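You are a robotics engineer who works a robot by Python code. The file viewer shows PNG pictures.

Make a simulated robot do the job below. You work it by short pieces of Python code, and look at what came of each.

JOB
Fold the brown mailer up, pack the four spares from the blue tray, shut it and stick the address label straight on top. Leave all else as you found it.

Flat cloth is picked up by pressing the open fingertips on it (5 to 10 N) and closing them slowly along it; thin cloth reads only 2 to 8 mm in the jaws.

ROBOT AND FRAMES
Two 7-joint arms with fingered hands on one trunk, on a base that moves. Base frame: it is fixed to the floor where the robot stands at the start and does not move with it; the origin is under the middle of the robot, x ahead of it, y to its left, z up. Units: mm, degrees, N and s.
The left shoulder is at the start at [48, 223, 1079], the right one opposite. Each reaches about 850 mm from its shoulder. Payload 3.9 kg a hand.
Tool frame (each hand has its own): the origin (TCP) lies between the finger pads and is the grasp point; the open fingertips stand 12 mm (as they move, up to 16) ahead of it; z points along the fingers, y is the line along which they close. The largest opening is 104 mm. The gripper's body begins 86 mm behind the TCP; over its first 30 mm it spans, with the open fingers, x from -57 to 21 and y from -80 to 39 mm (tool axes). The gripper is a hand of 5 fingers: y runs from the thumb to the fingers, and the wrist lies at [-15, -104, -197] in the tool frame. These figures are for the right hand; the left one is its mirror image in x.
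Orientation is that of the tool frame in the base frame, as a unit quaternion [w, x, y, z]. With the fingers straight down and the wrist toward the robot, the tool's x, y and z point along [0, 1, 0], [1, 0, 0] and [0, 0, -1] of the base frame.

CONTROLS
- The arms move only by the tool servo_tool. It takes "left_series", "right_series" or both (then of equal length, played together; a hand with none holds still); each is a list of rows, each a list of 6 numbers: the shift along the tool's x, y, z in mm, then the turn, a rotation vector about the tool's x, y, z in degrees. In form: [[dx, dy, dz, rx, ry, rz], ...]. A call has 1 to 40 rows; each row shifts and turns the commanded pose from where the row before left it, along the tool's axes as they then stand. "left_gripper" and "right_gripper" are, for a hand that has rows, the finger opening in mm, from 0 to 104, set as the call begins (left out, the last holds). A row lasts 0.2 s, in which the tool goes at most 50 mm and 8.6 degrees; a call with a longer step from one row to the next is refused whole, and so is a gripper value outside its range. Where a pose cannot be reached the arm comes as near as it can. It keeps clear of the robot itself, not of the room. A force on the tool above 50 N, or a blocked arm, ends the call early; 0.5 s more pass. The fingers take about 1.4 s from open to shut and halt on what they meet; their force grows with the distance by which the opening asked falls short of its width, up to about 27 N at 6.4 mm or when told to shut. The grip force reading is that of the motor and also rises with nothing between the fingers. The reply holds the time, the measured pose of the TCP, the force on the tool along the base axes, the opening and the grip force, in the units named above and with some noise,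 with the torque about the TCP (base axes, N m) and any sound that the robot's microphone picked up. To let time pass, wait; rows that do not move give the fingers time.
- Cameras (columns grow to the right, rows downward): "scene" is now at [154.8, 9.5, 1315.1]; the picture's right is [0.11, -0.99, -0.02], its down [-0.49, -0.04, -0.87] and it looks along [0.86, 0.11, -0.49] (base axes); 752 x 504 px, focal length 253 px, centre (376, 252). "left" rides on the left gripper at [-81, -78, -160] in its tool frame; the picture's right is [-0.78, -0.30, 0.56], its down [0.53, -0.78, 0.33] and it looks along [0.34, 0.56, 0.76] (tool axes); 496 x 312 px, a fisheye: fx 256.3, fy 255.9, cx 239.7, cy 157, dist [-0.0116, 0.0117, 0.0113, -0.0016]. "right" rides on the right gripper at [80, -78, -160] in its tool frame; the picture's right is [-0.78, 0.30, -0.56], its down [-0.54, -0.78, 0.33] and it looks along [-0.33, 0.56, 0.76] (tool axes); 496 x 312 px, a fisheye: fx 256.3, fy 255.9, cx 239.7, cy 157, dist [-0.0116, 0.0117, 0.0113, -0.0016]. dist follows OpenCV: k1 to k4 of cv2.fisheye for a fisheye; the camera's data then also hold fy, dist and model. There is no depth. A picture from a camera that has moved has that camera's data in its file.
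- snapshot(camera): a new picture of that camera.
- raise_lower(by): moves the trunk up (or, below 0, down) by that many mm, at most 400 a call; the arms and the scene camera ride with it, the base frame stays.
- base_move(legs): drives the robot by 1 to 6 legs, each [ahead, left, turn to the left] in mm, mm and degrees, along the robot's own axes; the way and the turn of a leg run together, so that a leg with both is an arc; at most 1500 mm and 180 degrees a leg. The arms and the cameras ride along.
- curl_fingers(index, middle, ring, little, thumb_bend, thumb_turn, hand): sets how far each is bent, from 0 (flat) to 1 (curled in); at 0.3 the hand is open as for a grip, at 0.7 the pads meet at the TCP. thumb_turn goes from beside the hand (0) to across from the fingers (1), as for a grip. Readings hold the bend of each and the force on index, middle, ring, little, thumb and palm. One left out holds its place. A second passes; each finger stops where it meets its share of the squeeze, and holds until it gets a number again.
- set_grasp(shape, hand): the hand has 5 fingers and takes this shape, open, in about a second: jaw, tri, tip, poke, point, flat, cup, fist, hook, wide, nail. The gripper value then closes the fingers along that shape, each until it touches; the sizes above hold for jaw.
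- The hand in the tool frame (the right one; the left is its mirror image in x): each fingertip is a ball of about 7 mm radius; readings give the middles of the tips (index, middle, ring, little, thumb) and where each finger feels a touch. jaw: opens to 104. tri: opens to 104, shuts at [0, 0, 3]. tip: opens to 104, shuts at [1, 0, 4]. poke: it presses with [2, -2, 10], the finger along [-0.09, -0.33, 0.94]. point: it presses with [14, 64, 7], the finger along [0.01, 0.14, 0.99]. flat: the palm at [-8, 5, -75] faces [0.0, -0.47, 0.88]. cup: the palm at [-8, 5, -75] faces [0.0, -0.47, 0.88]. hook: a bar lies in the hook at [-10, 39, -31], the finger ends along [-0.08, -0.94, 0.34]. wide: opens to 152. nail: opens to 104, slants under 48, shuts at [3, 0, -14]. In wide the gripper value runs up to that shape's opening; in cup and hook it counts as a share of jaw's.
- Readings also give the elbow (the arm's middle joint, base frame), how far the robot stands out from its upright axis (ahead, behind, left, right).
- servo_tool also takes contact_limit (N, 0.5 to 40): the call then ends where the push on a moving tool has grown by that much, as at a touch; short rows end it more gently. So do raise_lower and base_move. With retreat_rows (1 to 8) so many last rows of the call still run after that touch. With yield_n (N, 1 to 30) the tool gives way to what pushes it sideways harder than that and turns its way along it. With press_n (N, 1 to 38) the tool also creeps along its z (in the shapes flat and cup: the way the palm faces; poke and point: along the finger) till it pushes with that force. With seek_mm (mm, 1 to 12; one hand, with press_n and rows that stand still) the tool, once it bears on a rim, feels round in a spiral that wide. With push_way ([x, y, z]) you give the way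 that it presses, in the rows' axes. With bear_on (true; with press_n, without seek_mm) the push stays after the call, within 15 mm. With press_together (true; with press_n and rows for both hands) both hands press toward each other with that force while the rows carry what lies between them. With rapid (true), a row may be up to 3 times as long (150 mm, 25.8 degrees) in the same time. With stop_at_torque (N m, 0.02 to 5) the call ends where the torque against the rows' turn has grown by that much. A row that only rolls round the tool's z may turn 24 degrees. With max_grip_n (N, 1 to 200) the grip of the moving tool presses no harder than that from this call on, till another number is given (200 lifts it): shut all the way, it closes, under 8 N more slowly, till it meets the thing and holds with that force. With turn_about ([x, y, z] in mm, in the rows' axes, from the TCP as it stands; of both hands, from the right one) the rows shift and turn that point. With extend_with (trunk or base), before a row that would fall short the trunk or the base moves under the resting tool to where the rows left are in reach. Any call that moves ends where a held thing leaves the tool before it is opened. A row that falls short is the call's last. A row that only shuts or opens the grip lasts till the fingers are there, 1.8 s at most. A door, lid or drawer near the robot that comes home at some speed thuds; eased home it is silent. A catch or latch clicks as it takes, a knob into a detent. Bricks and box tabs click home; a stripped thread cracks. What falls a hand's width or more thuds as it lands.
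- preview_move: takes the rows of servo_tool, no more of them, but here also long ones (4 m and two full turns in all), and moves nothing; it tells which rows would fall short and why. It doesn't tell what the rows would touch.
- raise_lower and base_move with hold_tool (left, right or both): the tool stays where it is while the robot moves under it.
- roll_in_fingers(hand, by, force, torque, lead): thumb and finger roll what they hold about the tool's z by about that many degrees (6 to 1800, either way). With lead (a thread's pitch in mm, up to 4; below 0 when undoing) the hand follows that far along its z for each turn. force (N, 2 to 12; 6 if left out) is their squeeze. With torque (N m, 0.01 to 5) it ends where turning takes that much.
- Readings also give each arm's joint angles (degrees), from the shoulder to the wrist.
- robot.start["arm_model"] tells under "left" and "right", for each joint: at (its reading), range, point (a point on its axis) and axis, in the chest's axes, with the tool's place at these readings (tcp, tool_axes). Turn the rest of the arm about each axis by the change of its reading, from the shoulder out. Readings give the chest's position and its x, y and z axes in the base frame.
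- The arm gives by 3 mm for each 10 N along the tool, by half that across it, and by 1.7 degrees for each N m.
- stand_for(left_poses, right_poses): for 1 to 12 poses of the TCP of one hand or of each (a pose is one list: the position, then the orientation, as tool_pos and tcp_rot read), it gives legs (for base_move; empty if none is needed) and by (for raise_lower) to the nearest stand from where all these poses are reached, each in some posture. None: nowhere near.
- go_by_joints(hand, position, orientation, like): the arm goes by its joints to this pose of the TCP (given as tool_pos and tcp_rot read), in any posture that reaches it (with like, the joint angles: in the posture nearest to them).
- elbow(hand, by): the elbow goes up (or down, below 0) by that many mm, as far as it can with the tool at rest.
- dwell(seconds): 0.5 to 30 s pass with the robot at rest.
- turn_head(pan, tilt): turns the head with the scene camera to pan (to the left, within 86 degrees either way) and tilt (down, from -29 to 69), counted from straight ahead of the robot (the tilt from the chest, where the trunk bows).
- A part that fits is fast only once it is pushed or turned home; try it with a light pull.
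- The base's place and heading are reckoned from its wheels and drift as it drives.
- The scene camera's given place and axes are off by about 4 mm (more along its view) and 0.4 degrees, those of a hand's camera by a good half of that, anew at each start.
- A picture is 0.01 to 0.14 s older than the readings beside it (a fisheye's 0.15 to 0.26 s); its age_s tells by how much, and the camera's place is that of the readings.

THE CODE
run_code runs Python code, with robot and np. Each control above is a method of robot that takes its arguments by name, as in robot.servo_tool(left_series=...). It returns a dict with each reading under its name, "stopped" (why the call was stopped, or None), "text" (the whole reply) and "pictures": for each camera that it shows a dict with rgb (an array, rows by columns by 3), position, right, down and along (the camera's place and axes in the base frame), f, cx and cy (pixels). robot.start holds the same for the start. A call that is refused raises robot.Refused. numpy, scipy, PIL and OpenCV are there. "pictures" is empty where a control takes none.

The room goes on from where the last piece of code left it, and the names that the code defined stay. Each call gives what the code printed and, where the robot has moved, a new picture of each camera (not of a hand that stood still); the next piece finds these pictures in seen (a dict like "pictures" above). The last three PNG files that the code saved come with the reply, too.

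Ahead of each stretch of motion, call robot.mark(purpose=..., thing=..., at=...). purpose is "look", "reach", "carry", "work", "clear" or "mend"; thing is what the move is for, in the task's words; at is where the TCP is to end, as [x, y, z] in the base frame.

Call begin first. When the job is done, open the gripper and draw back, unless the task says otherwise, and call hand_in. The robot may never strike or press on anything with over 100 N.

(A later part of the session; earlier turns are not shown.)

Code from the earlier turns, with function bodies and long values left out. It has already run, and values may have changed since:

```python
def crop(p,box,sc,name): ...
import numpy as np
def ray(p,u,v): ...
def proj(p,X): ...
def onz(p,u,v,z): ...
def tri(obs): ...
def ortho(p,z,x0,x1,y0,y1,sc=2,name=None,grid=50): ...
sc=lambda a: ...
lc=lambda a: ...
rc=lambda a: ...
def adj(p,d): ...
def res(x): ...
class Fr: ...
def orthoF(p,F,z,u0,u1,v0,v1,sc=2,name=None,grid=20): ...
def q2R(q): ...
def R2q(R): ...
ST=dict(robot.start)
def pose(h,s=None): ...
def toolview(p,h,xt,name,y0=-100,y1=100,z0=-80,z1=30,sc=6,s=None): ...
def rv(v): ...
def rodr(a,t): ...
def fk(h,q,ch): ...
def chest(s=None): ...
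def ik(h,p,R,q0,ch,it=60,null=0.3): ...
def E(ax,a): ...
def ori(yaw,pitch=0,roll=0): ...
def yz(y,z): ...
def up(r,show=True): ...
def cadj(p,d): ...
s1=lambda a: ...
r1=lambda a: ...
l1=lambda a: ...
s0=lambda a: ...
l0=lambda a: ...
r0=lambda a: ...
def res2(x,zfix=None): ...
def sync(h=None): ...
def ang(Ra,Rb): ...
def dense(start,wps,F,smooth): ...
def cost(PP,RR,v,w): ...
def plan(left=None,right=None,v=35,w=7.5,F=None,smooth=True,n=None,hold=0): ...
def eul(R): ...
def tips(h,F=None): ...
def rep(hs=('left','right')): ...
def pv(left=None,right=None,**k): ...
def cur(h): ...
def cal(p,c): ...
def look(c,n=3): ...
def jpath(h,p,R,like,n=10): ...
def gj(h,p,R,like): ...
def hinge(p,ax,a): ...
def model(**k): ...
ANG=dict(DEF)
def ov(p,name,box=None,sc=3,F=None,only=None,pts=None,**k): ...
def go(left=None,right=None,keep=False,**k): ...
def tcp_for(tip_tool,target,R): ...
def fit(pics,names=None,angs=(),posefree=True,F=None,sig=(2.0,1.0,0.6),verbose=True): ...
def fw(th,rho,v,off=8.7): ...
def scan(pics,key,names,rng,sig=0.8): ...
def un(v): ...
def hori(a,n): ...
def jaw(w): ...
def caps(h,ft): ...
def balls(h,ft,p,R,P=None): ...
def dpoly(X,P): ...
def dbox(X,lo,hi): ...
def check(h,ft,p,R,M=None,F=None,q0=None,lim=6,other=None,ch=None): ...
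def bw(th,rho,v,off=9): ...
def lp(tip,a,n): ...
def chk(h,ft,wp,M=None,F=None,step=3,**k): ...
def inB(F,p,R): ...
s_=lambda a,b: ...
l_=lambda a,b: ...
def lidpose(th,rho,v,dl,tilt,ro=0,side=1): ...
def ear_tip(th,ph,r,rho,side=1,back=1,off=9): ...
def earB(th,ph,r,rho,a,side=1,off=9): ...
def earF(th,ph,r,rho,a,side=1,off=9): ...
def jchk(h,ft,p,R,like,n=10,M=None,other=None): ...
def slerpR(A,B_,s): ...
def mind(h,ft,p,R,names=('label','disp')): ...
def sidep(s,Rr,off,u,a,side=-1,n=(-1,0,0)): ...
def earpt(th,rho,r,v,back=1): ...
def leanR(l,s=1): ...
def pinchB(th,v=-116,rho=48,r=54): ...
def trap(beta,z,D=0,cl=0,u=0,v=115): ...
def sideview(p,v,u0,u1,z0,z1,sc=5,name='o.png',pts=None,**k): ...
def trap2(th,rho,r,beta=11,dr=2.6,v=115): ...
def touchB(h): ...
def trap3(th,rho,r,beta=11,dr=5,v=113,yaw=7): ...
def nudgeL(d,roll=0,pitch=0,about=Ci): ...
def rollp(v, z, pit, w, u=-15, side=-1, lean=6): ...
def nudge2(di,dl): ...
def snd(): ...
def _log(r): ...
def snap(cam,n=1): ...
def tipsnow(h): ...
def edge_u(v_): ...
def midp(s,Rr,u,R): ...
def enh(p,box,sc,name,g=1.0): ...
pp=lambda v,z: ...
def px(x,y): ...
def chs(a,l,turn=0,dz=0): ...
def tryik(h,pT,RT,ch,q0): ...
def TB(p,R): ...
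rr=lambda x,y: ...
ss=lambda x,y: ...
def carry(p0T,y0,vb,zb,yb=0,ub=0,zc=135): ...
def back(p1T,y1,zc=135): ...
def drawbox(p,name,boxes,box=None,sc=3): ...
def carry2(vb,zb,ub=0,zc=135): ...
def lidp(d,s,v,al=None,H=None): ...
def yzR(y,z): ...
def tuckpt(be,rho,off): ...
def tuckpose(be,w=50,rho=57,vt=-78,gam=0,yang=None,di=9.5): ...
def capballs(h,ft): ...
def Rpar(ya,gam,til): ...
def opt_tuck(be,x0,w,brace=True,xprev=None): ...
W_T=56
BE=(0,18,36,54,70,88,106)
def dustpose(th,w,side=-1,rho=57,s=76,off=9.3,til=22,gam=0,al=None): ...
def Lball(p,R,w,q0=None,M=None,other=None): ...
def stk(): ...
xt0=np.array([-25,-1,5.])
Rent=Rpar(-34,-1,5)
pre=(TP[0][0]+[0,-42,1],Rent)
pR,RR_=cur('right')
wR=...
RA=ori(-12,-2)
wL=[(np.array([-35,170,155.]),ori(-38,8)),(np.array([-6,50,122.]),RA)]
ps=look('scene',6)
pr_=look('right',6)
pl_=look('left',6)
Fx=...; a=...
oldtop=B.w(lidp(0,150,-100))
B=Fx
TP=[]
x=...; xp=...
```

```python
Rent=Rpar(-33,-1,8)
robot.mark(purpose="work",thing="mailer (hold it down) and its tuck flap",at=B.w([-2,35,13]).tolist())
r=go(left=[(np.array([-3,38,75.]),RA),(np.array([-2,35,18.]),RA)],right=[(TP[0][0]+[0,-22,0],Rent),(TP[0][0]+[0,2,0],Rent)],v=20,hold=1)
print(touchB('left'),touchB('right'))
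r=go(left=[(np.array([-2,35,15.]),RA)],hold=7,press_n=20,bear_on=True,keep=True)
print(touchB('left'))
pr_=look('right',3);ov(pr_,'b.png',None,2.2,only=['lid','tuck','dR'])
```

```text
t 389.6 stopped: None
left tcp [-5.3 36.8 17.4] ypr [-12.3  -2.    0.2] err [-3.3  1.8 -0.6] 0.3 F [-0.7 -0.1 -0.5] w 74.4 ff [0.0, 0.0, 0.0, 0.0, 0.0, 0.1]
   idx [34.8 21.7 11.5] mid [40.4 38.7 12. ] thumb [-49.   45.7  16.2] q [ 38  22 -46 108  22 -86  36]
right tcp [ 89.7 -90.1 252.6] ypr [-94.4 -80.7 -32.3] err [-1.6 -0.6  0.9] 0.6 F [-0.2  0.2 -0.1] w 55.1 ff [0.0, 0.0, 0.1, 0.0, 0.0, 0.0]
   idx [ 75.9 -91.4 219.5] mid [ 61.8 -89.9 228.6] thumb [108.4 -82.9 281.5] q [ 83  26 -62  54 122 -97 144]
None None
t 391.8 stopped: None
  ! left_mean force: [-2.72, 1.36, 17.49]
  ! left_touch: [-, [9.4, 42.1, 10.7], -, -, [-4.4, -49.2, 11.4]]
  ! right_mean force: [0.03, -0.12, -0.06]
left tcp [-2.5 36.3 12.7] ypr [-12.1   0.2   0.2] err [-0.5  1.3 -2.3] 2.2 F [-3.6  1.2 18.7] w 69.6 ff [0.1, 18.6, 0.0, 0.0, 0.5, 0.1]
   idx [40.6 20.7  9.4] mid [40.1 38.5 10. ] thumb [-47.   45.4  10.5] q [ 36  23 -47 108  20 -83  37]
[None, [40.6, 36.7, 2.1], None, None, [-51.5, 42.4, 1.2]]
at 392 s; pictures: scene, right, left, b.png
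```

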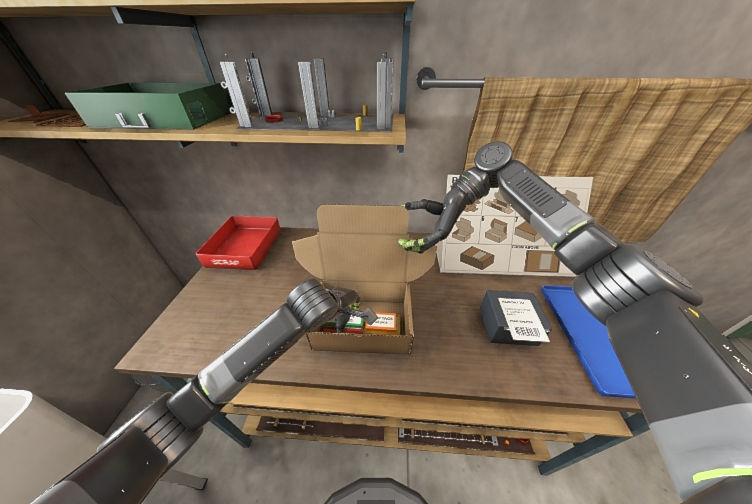

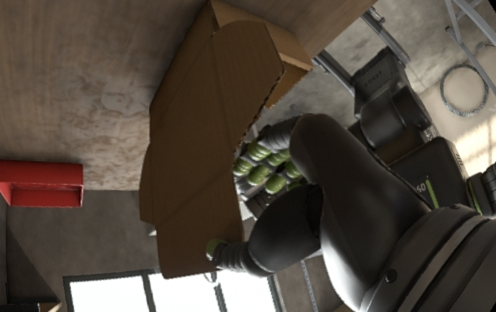

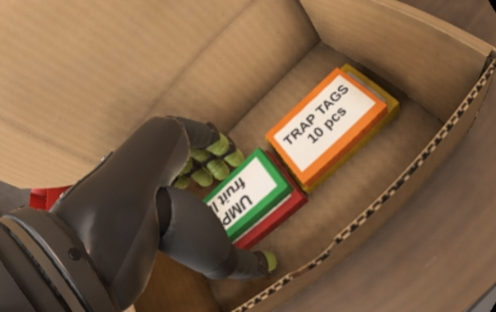

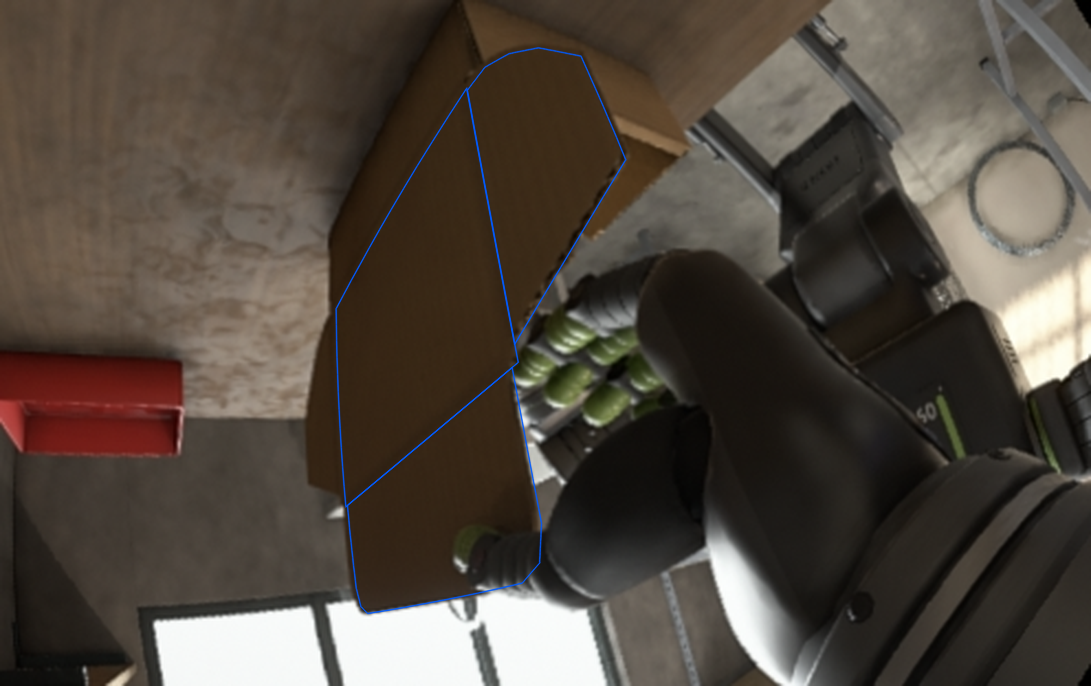

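```python
r=go(right=TP[:3],v=8,w=4,keep=True)
print(touchB('right'))
ps=look('scene',3);pr_=look('right',3);ANG['tuck']=30
Fx,a=fit([ps,pr_],names=['f','b','lid','tuck','dL','dR'],angs=['lid','tuck'],sig=(2,1,.6),posefree=False)
ov(ps,'a.png',(270,170,510,380),4.5,only=['f','b','lid','tuck','dL','dR'],**a)
ov(pr_,'b.png',None,2.2,only=['lid','tuck','dR'],**a)
```

```text
t 394.3 stopped: None
  ! left_touch: [-, [7.7, 43.5, 12.1], -, -, [-3.7, -51.2, 10.9]]
  ! right_touch: [[10.2, 34.9, 4.9], -, -, -, [-5.0, -36.7, -5.0]]
right tcp [ 68.5 -93.2 250.3] ypr [-98.4 -80.8   4.8] err [-3.1 -0.7  4.2] 0.6 F [-1.6  1.4  0.3] w 55.8 ff [6.6, 0.0, 0.0, 0.0, 4.6, 0.0]
   idx [ 76.4 -95.8 216.7] mid [ 60.6 -93.9 214.4] thumb [ 67.5 -84.8 285.9] q [ 77  42 -63  92 100 -68 145]
[[81.4, -95.9, 216.0], None, None, None, [60.7, -91.1, 286.8]]
fit: T [157.5 -19.7   0. ] angle 1.38 {'lid': np.float64(3.1), 'tuck': np.float64(23.7)}
at 394 s; pictures: scene, right, left, a.png, b.png
```

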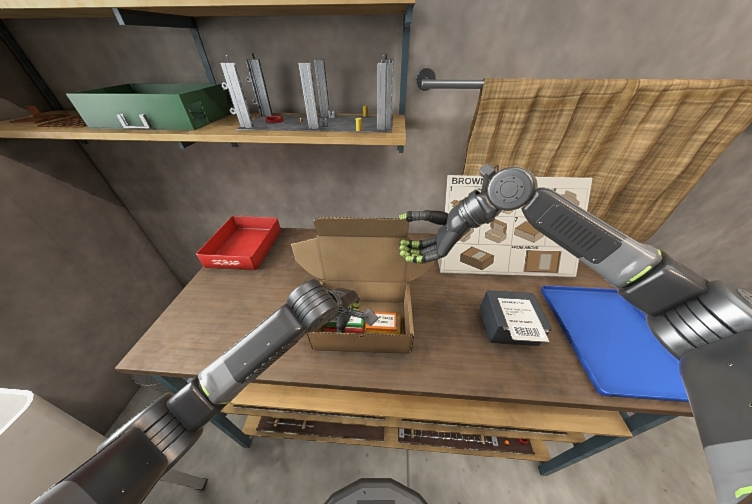

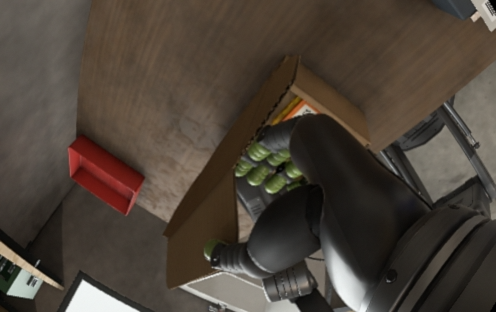

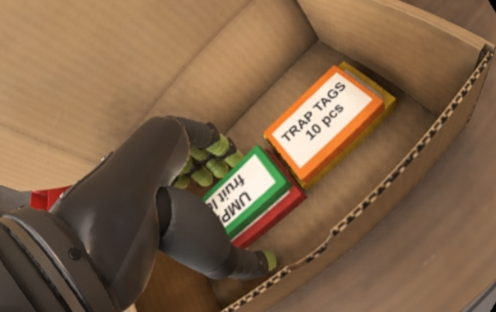

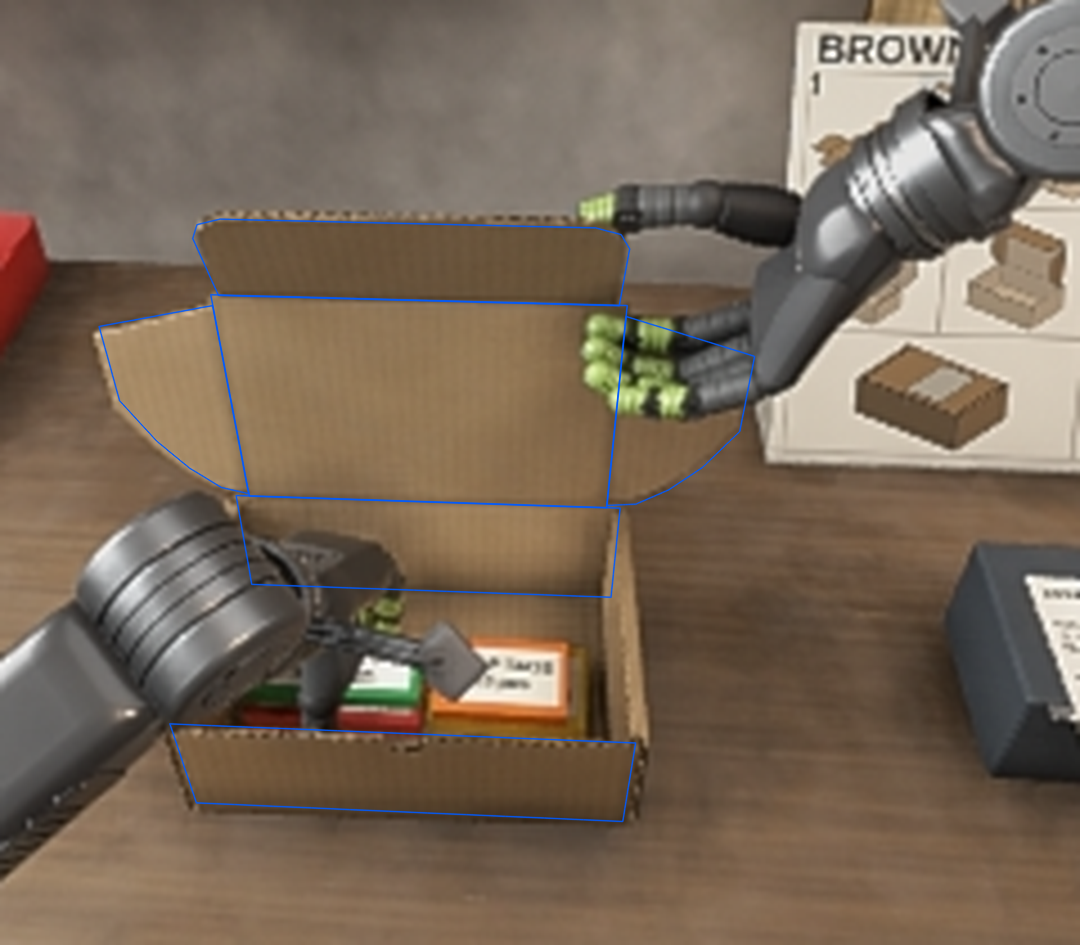

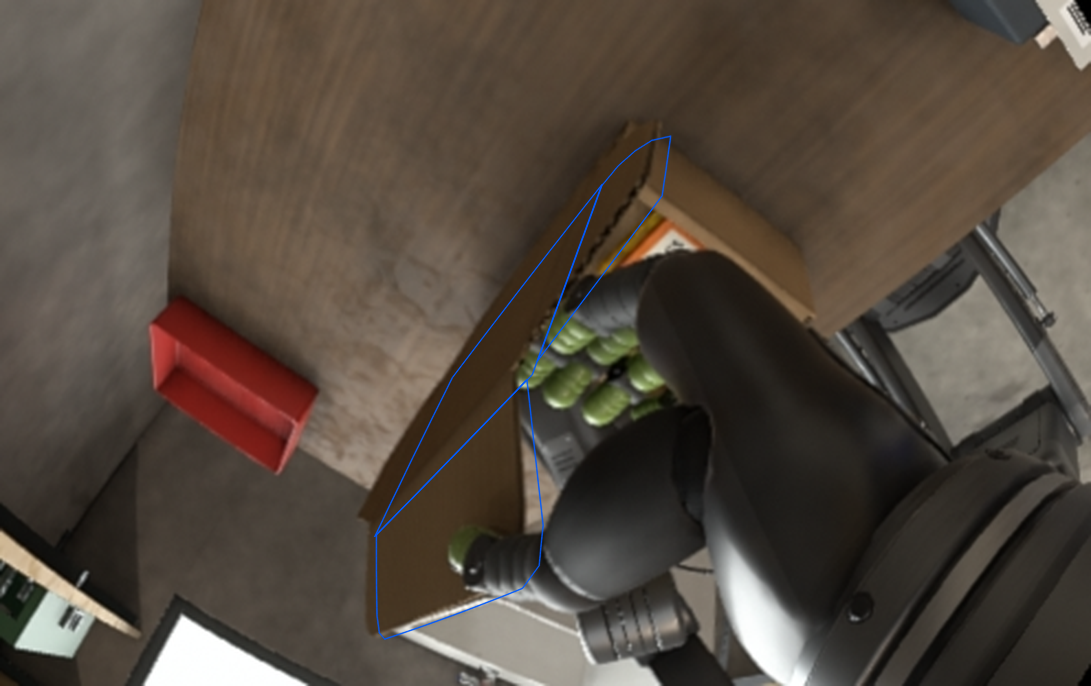

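```python
r=go(right=[(p+[3,0,-3],R) for p,R in TP[3:5]],v=8,w=4,keep=True)
print(touchB('right'))
ps=look('scene',3);pr_=look('right',3);ANG['tuck']=62;ANG['lid']=2
Fx,a=fit([ps,pr_],names=['f','b','lid','tuck','dL','dR'],angs=['lid','tuck'],sig=(2,1,.6),posefree=False)
ov(ps,'a.png',(270,170,510,380),4.5,only=['f','b','lid','tuck','dL','dR'],**a)
ov(pr_,'b.png',None,2.2,only=['lid','tuck','dR'],**a)
```

```text
t 396.6 stopped: None
  ! left_touch: [-, [7.4, 44.7, 11.9], -, -, -]
  ! right_touch: [[10.1, 39.7, 11.7], -, -, -, [-6.0, -31.5, 2.8]]
right tcp [ 58.3 -88.8 233.7] ypr [-106.3  -76.1   33.5] err [-2.8 -3.8  6. ] 0.9 F [-1.4 -3.3  5. ] w 56.0 ff [4.3, 0.0, 0.0, 0.0, 4.0, 0.0]
   idx [  81.  -100.5  206.9] mid [ 66.8 -96.2 198.7] thumb [ 44.2 -72.7 260.8] q [ 75  46 -70 115  57 -59 168]
[[88.7, -95.8, 204.8], None, None, None, [40.5, -72.8, 255.3]]
fit: T [157.5 -19.7   0. ] angle 1.38 {'lid': np.float64(-0.9), 'tuck': np.float64(68.5)}
at 397 s; pictures: scene, right, left, a.png, b.png
```

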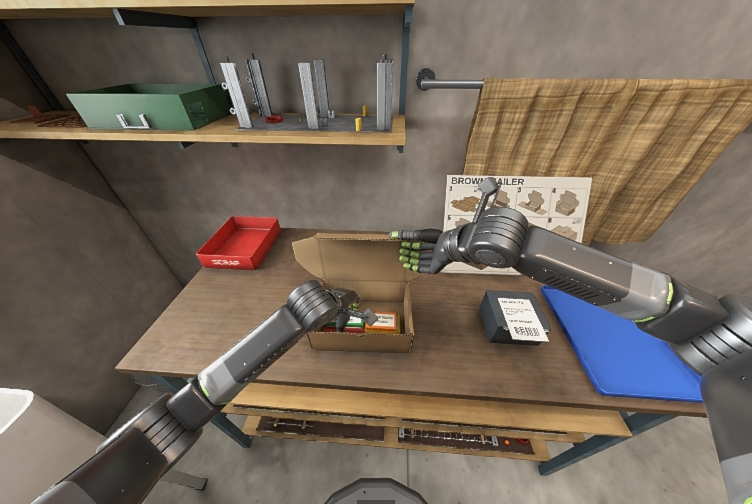

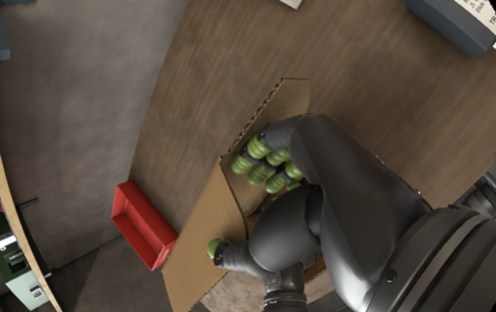

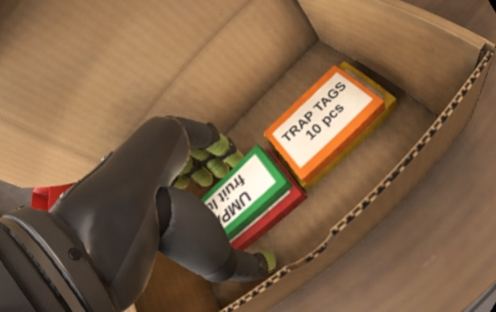

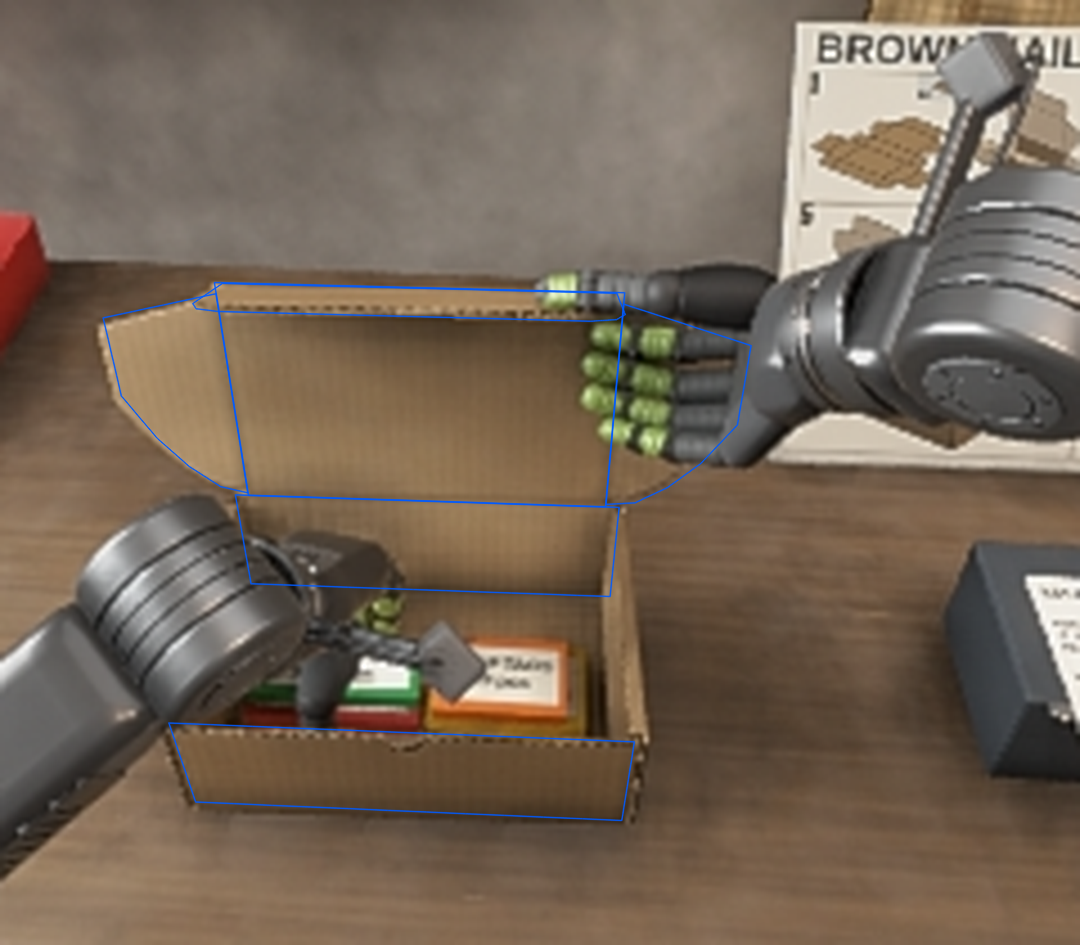

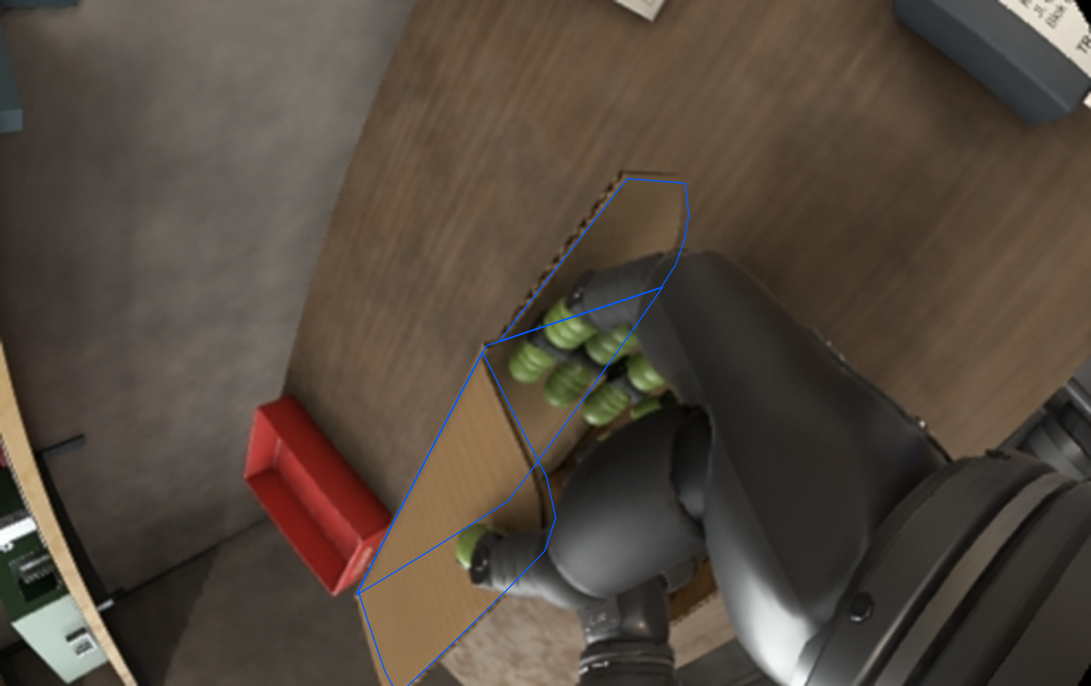

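```python
ANG['lid']=-1
def Lnow():
    p,R=pose('left');q=ST['left_joint angles'];P=fk('left',q,chest())[2];return balls('left',ST['left_fingertips'],p,R,P)
def Rnow():
    p,R=pose('right');q=ST['right_joint angles'];P=fk('right',q,chest())[2];return balls('right',ST['right_fingertips'],p,R,P)
J=np.array(jaw(W_T));TQ=[];qs=ST['right_joint angles']
for be,ya in[(86,33),(103,31),(120,27)]:
    R=Rpar(ya,24,9);d,s=tuckpt(be,55,9.3);p=lidp(d,s,-78)-R@J[4]+[1,0,-2];TQ.append((p,R));a=dict(ANG);a['tuck']=be
    qs,_=check('right',J,p,R,model(**a),q0=qs,other=Lnow(),lim=4)
pv(right=TQ,v=10,w=4)
r=go(right=TQ,v=10,w=4,keep=True)
print(touchB('right'))
ps=look('scene',3);pr_=look('right',3);ANG['tuck']=112;ANG['lid']=0
Fx,a=fit([ps,pr_],names=['f','b','lid','tuck','dL','dR'],angs=['lid','tuck'],sig=(2,1,.6),posefree=False)
ov(ps,'a.png',(270,170,510,380),4.5,only=['f','b','lid','tuck','dL','dR'],**a)
```

```text
[ 54 -93 212] q [ 55  41 -49 116  51 -65 159]  ['i3/lid 3', 't3/tuck -1', 'i2/dR 3']
   [ 50 -92 195] q [ 42  32 -35 116  47 -74 150]  ['t3/tuck -1']
   [ 50 -91 178] q [ 36  24 -25 114  44 -80 144]  ['t3/tuck -1']
[6] every row is in reach
right fingertips at the last pose, as now bent (base frame): [[766.0, -44.0, 972.0], [751.0, -41.0, 965.0], [735.0, -42.0, 957.0], [720.0, -51.0, 950.0], [732.0, -26.0, 1031.0]]
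t 398.3 stopped: None
  ! left_touch: [-, [8.0, 44.2, 10.8], -, -, [-3.9, -49.9, 10.4]]
  ! right_touch: [-, -, -, -, [-0.9, -37.3, 3.7]]
right tcp [ 47.4 -93.6 183.6] ypr [-110.1  -80.6   27.4] err [-2.8 -2.1  6. ] 1.0 F [-0.5 -2.7  4.4] w 60.4 ff [0.0, 0.0, 0.1, 0.1, 4.6, 0.0]
   idx [  67.7 -102.5  154.5] mid [ 53.  -97.7 147.5] thumb [ 33.6 -78.4 219.9] q [ 59  46 -60 116  54 -56 167]
[None, None, None, None, [34.3, -78.4, 215.3]]
fit: T [157.5 -19.7   0. ] angle 1.38 {'lid': np.float64(4.4), 'tuck': np.float64(115.3)}
at 399 s; pictures: scene, right, left, a.png
```

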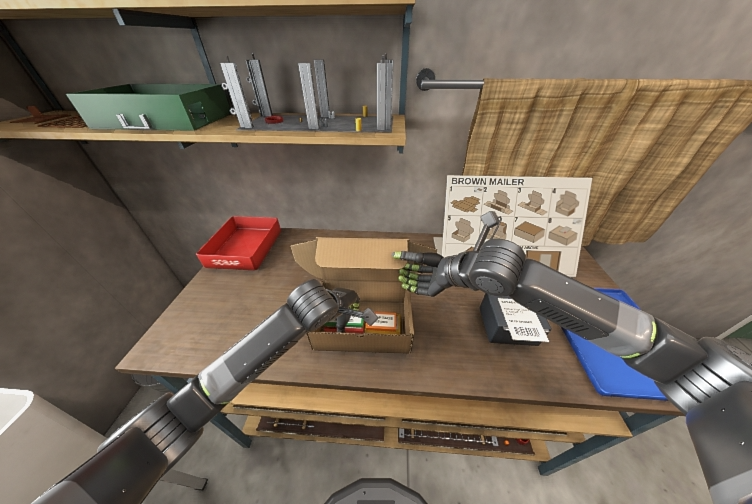

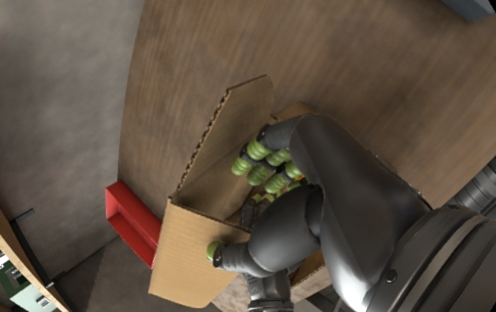

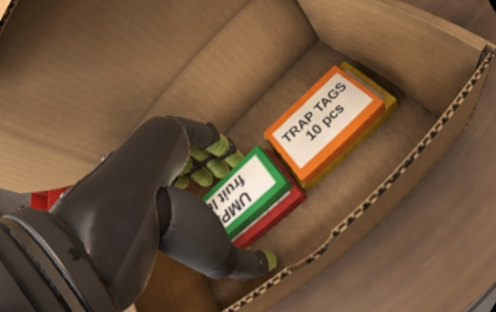

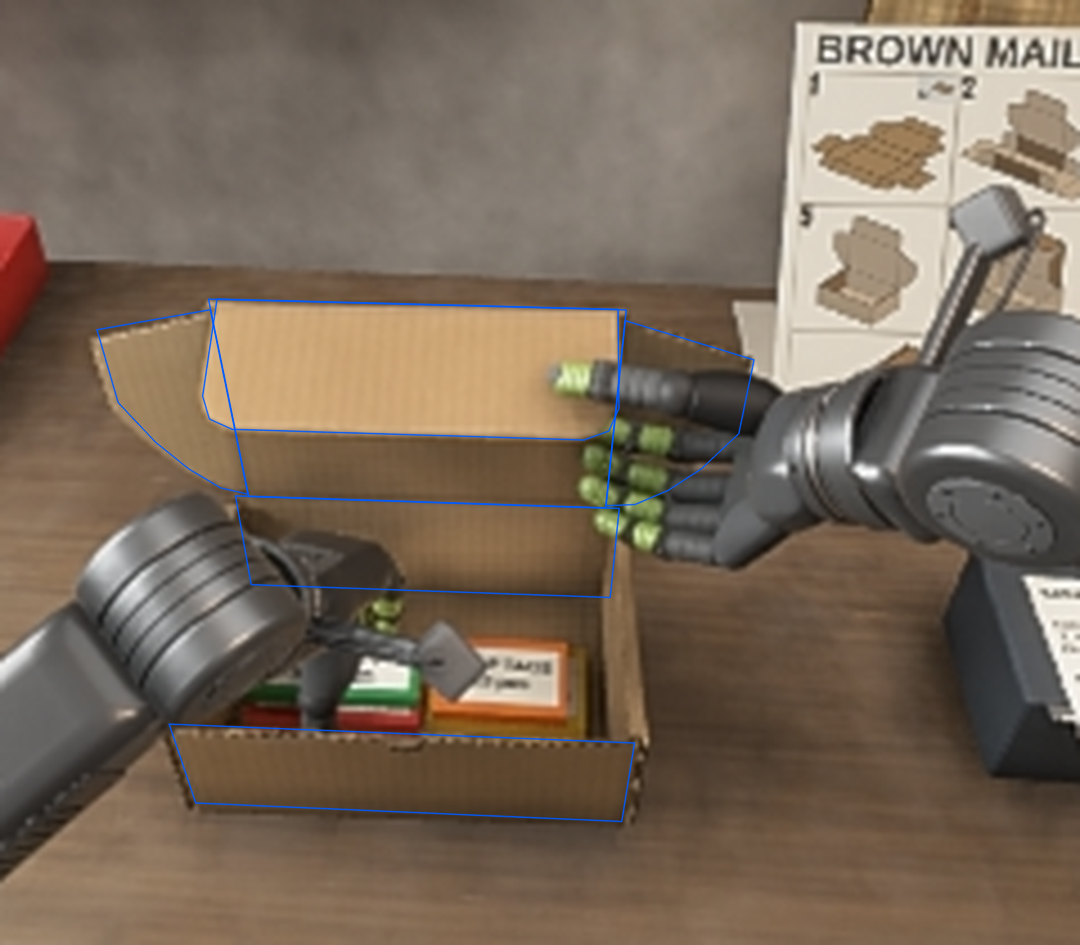

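```python
ANG.update(lid=0,tuck=65)
Rc=TQ[-1][1];D0=dustpose(-3,60,gam=-8,rho=60,off=14)
wD=[(np.array([50,-98,205.]),Rc),(np.array([50,-118,228.]),Rc),(np.array([48,-165,226.]),slerpR(Rc,D0[1],.15)),(np.array([62,-212,200.]),slerpR(Rc,D0[1],.5)),(np.array([125,-203,168.]),slerpR(Rc,D0[1],.92)),(D0[0]+[3,-14,3],D0[1]),D0]
chk('right',jaw(60),wD,step=1,lim=6,other=Lnow())
pv(right=wD,v=25);
```

```text
[  50 -100  210] q [ 51  40 -43 115  55 -69 158]  ['t3/tuck -1']
   [  50 -124  228] q [ 46  38 -32 116  57 -76 150]  ['t3/tuck 3']
   [  48 -156  227] q [ 40  40 -24 116  60 -73 137]  ['i3/dR 5']
   [  49 -176  224] q [ 36  43 -21 115  63 -69 125]  ['i3/dR 5']
   [  51 -193  217] q [ 33  45 -18 112  68 -64 113]  []
   [  56 -206  209] q [ 32  46 -18 109  72 -59 100]  []
   [  62 -212  201] q [ 31  46 -18 105  77 -56  88]  []
   [  70 -212  194] q [ 32  45 -18 101  81 -54  75]  []
   [  85 -210  187] q [ 34  42 -19  95  85 -54  62]  []
   [ 101 -208  179] q [ 37  38 -19  88  88 -55  48]  []
   [ 117 -205  172] q [ 39  35 -18  81  91 -57  35]  []
   [ 135 -194  162] q [ 43  30 -18  72  92 -59  22]  []
   [ 139 -163  153] q [ 44  26 -19  71  90 -58  18]  []
[15] every row is in reach
right fingertips at the last pose, as now bent (base frame): [[875.0, -81.0, 981.0], [877.0, -87.0, 965.0], [881.0, -97.0, 951.0], [887.0, -112.0, 942.0], [809.0, -103.0, 976.0]]
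at 399 s; pictures: scene
```

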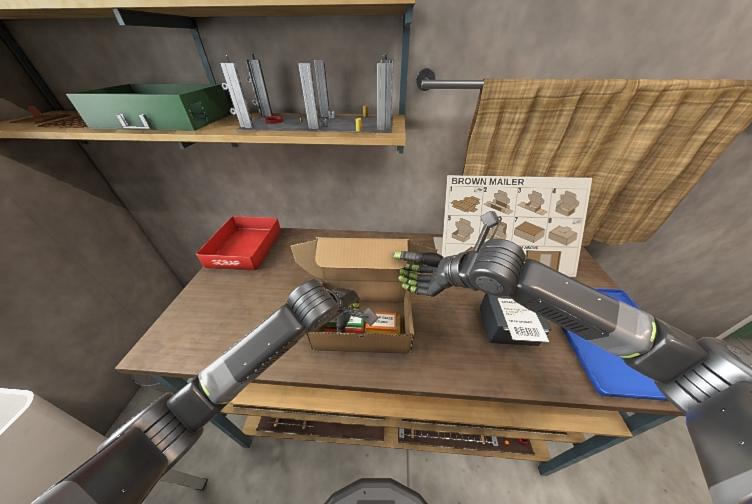

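```python
wD[2]=(wD[2][0]+[-4,0,0],wD[2][1]);wD[3]=(wD[3][0]+[-4,0,0],wD[3][1])
robot.mark(purpose="reach",thing="right dust flap of the mailer's lid",at=B.w(D0[0]).tolist())
r=go(right=wD,v=22,rg=60,keep=True,hold=1)
ps=look('scene',4);pr_=look('right',4)
Fx,a=fit([ps,pr_],names=['f','b','lid','tuck','dL','dR'],angs=['lid','tuck','dR'],sig=(2,1,.6),posefree=False)
ov(ps,'a.png',(270,170,510,380),4.5,only=['f','b','lid','tuck','dL','dR'],**a)
ov(pr_,'b.png',None,2.2,only=['lid','tuck','dR'],**a)
```

```text
t 403.0 stopped: None
  ! left_touch: [-, [8.9, 46.7, 11.9], -, -, [-3.5, -50.5, 11.4]]
  ! right_touch: [-, -, -, -, [1.4, -48.4, 10.3]]
right tcp [ 139.8 -172.5  158.1] ypr [ 9.8  1.4 67.9] err [ 0.6 -9.4  5.2] 0.7 F [  0.3 -12.5   3.5] w 63.7 ff [0.1, 0.0, 0.1, 0.0, 12.0, 0.0]
   idx [ 175.7 -161.5  162.3] mid [ 176.5 -167.4  146.6] thumb [  96.9 -177.6  155.3] q [ 52  39 -44  71 113 -45  14]
fit: T [157.5 -19.7   0. ] angle 1.38 {'lid': np.float64(-1.7), 'tuck': np.float64(52.2), 'dR': np.float64(16.3)}
at 404 s; pictures: scene, right, a.png, b.png
```

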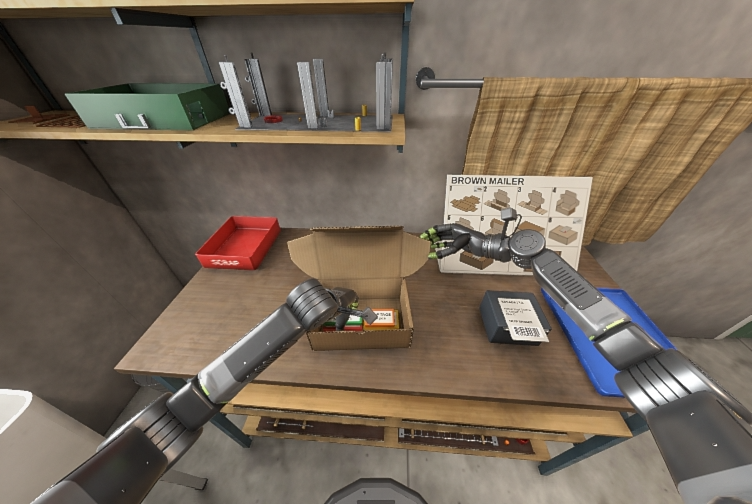

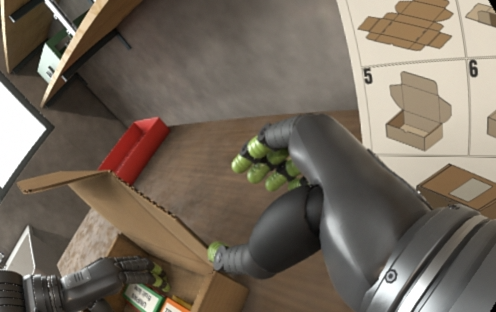

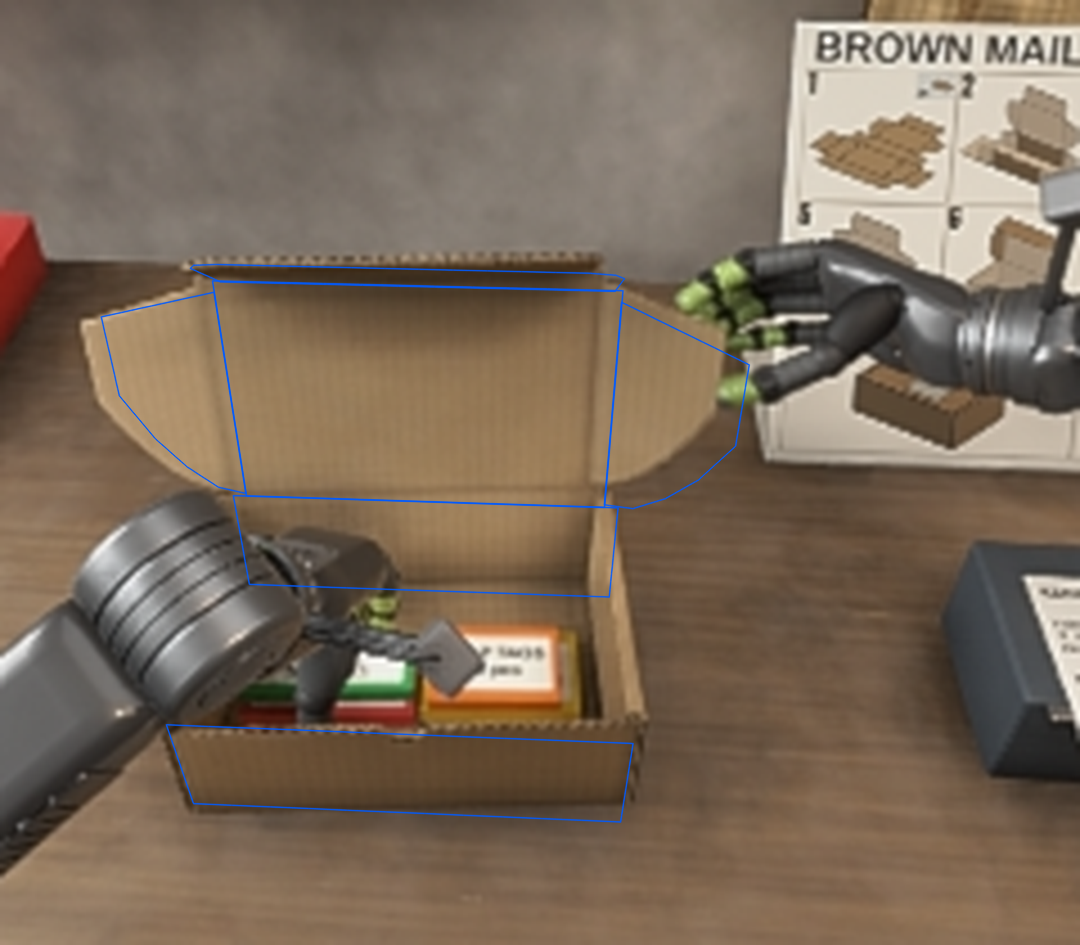

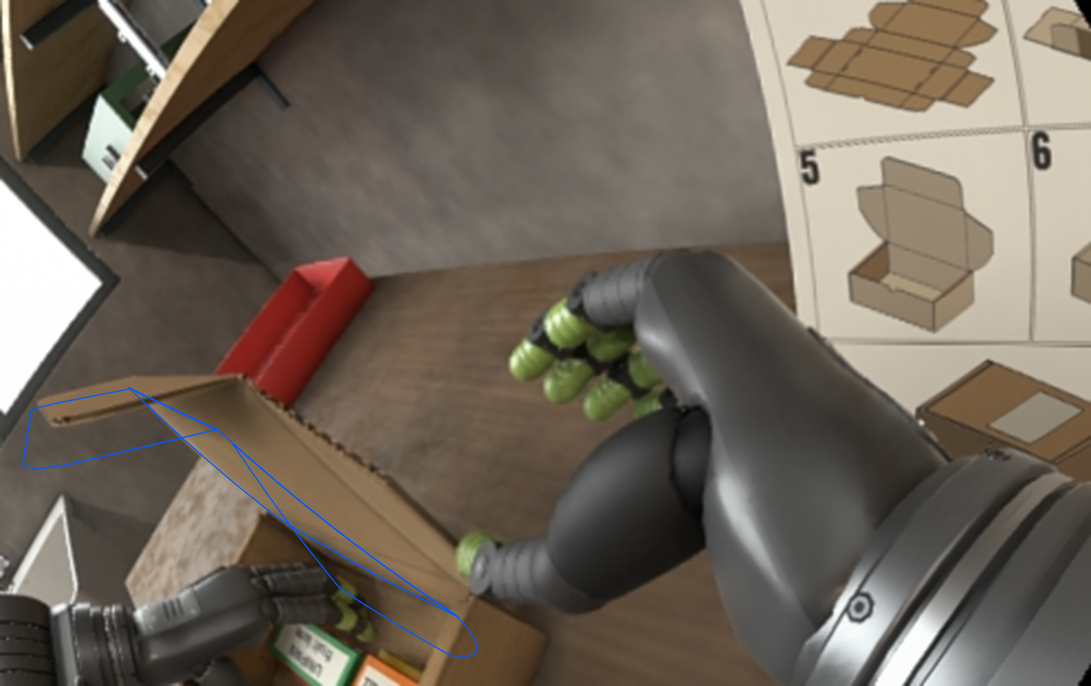

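```python
print(touchB('right'),touchB('left'),B.R.T@ST['left_wrist_force'])
pl_=look('left',4);ANG.update(tuck=55,dR=5,lid=-2)
best=[]
for da,du,dv in[(3,4,4),(4.5,4,5),(2,2,5)]:
    Fx,a=fit([ps,pr_,pl_],names=['f','b','lid','tuck','dL','dR','sR'],angs=['lid','tuck','dR'],sig=(2,1,.6),F=Fr(*B.w([du,dv,0])[:2],B.o[2],B.a+da))
ov(ps,'a.png',(270,170,510,380),4.5,F=Fx,only=['f','b','lid','tuck','dL','dR','sR'],**a)
ov(pr_,'b.png',None,2.2,F=Fx,only=['lid','tuck','dR','sR'],**a)
ov(pl_,'c.png',None,2.2,F=Fx,only=['lid','f','b','sR'],**a)
```

```text
[None, None, None, None, [90.5, -169.7, 155.1]] [None, [44.6, 35.8, 1.4], None, None, [-53.1, 43.2, 1.1]] [-1.5  4.6 20.5]
fit: T [164.1 -12.1   0. ] angle 5.09 {'lid': np.float64(-5.5), 'tuck': np.float64(61.7), 'dR': np.float64(9.0)}
fit: T [164.1 -12.1   0. ] angle 5.09 {'lid': np.float64(-6.0), 'tuck': np.float64(62.4), 'dR': np.float64(10.4)}
fit: T [162.6 -10.9   0. ] angle 4.12 {'lid': np.float64(-1.4), 'tuck': np.float64(52.5), 'dR': np.float64(5.9)}
at 404 s; pictures: a.png, b.png, c.png
```

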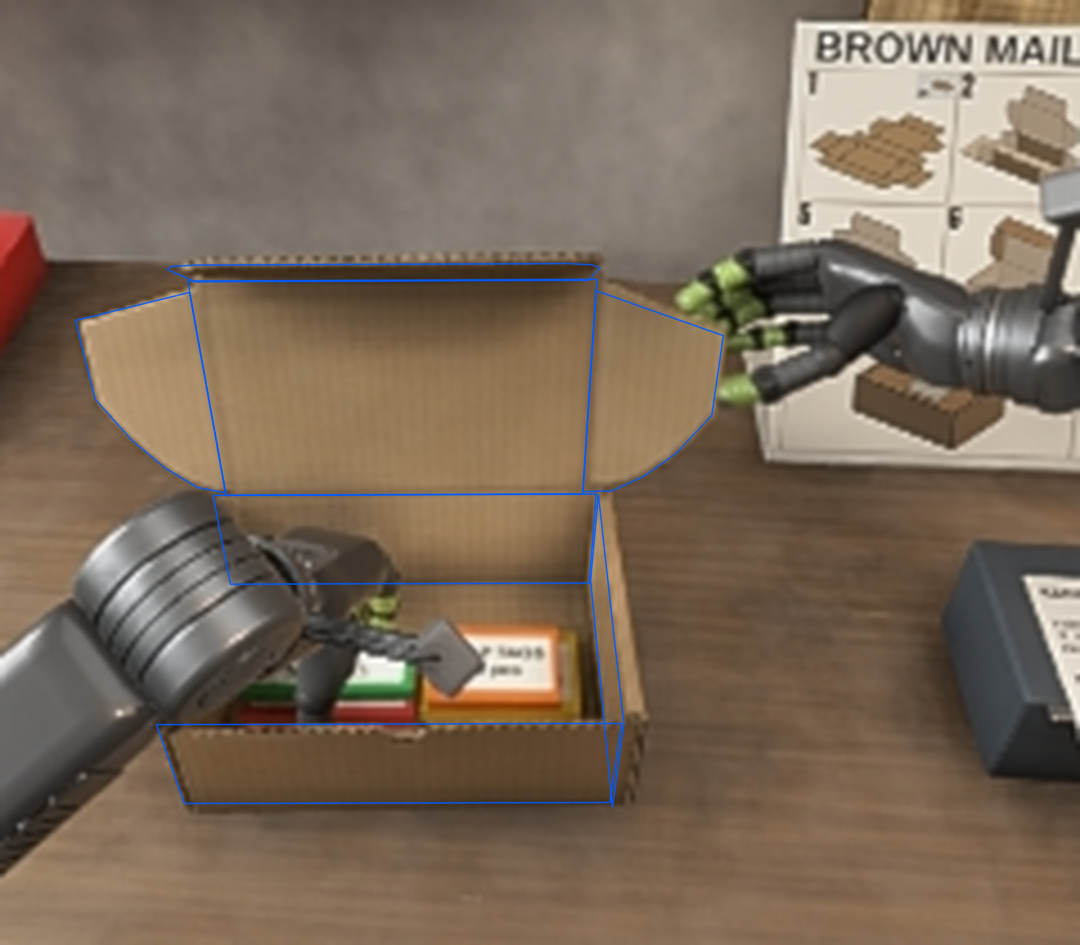

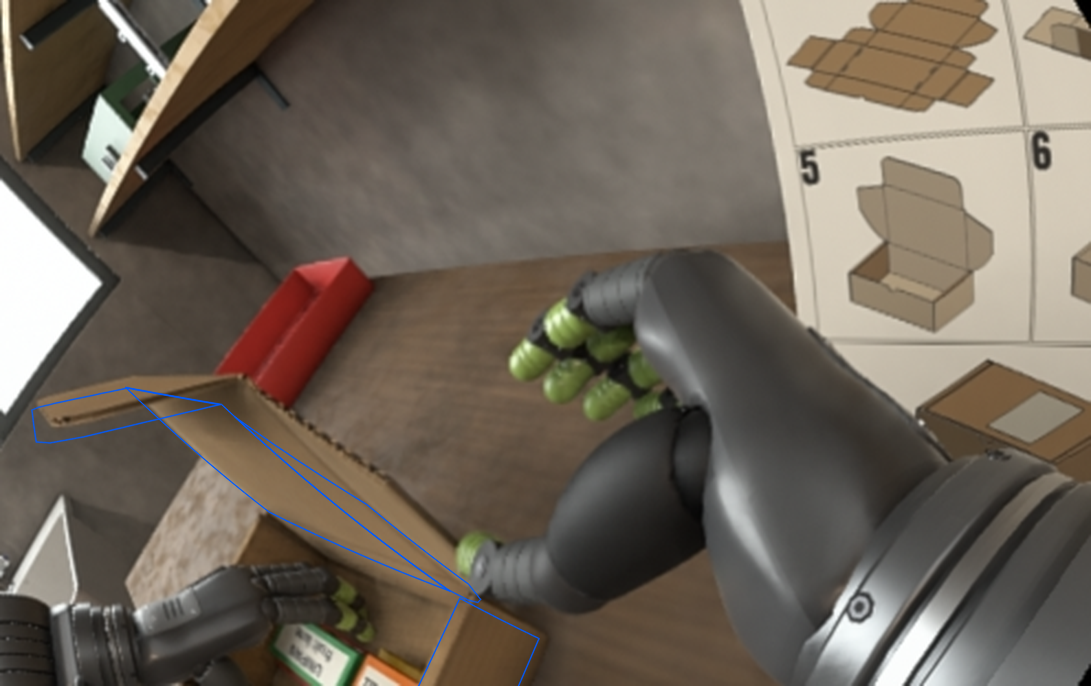

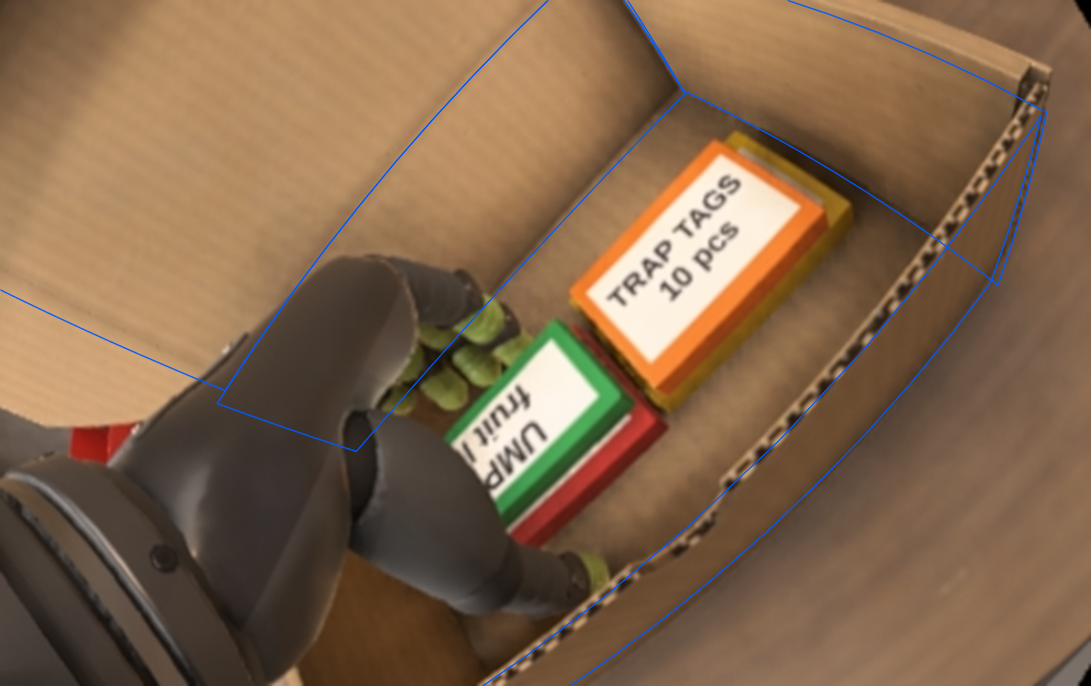

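```python
robot.mark(purpose="mend",thing="right dust flap of the mailer's lid",at=B.w([146,-190,156]).tolist())
r=go(right=[(np.array([140,-178,155.]),D0[1]),(np.array([146,-192,155.]),D0[1])],v=5,keep=True,hold=1)
print(touchB('left'),B.R.T@ST['left_wrist_force'],snd())
ps=look('scene',4);pr_=look('right',4);pl_=look('left',4);ANG.update(tuck=58,dR=0,lid=-3)
for da,du,dv in[(3,4,2),(2,2,0),(3,5,0)]:
    Fx,a=fit([ps,pr_,pl_],names=['f','b','lid','tuck','dL','dR'],angs=['lid','tuck','dR'],sig=(2,1,.6),F=Fr(*B.w([du,dv,0])[:2],B.o[2],B.a+da))
ov(ps,'a.png',(270,170,510,380),4.5,F=Fx,only=['f','b','lid','tuck','dL','dR','sR'],**a)
ov(pr_,'b.png',None,2.2,F=Fx,only=['lid','tuck','dR','sR'],**a)
ov(pl_,'c.png',None,2.2,F=Fx,only=['lid','f','b','sR'],**a)
```

```text
t 406.3 stopped: None
  ! left_touch: [[-8.8, 44.7, 11.4], [9.0, 44.3, 10.9], -, -, [-4.0, -43.9, 11.1]]
right tcp [ 145.9 -194.8  156. ] ypr [ 8.8  1.  68. ] err [-0.1 -2.8  1. ] 0.4 F [ 0.   0.  -0.7] w 60.2 ff [0.0, 0.0, 0.0, 0.0, 0.0, 0.1]
   idx [ 181.9 -184.2  160.1] mid [ 182.5 -190.1  144.4] thumb [ 107.5 -196.4  154.5] q [ 52  40 -41  68 115 -47  11]
[[39.8, 19.1, 1.7], [43.1, 36.6, 2.2], None, None, [-45.8, 42.2, 2.4]] [ 2.6  1.4 21.2] []
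fit: T [163.1 -12.    0. ] angle 6.08 {'lid': np.float64(-4.7), 'tuck': np.float64(62.1), 'dR': np.float64(-1.0)}
fit: T [165.4 -14.2   0. ] angle 6.69 {'lid': np.float64(-3.8), 'tuck': np.float64(61.5), 'dR': np.float64(2.5)}
fit: T [163.1 -12.    0. ] angle 6.08 {'lid': np.float64(-4.7), 'tuck': np.float64(62.1), 'dR': np.float64(-1.0)}
at 406 s; pictures: scene, right, left, a.png, b.png, c.png
```

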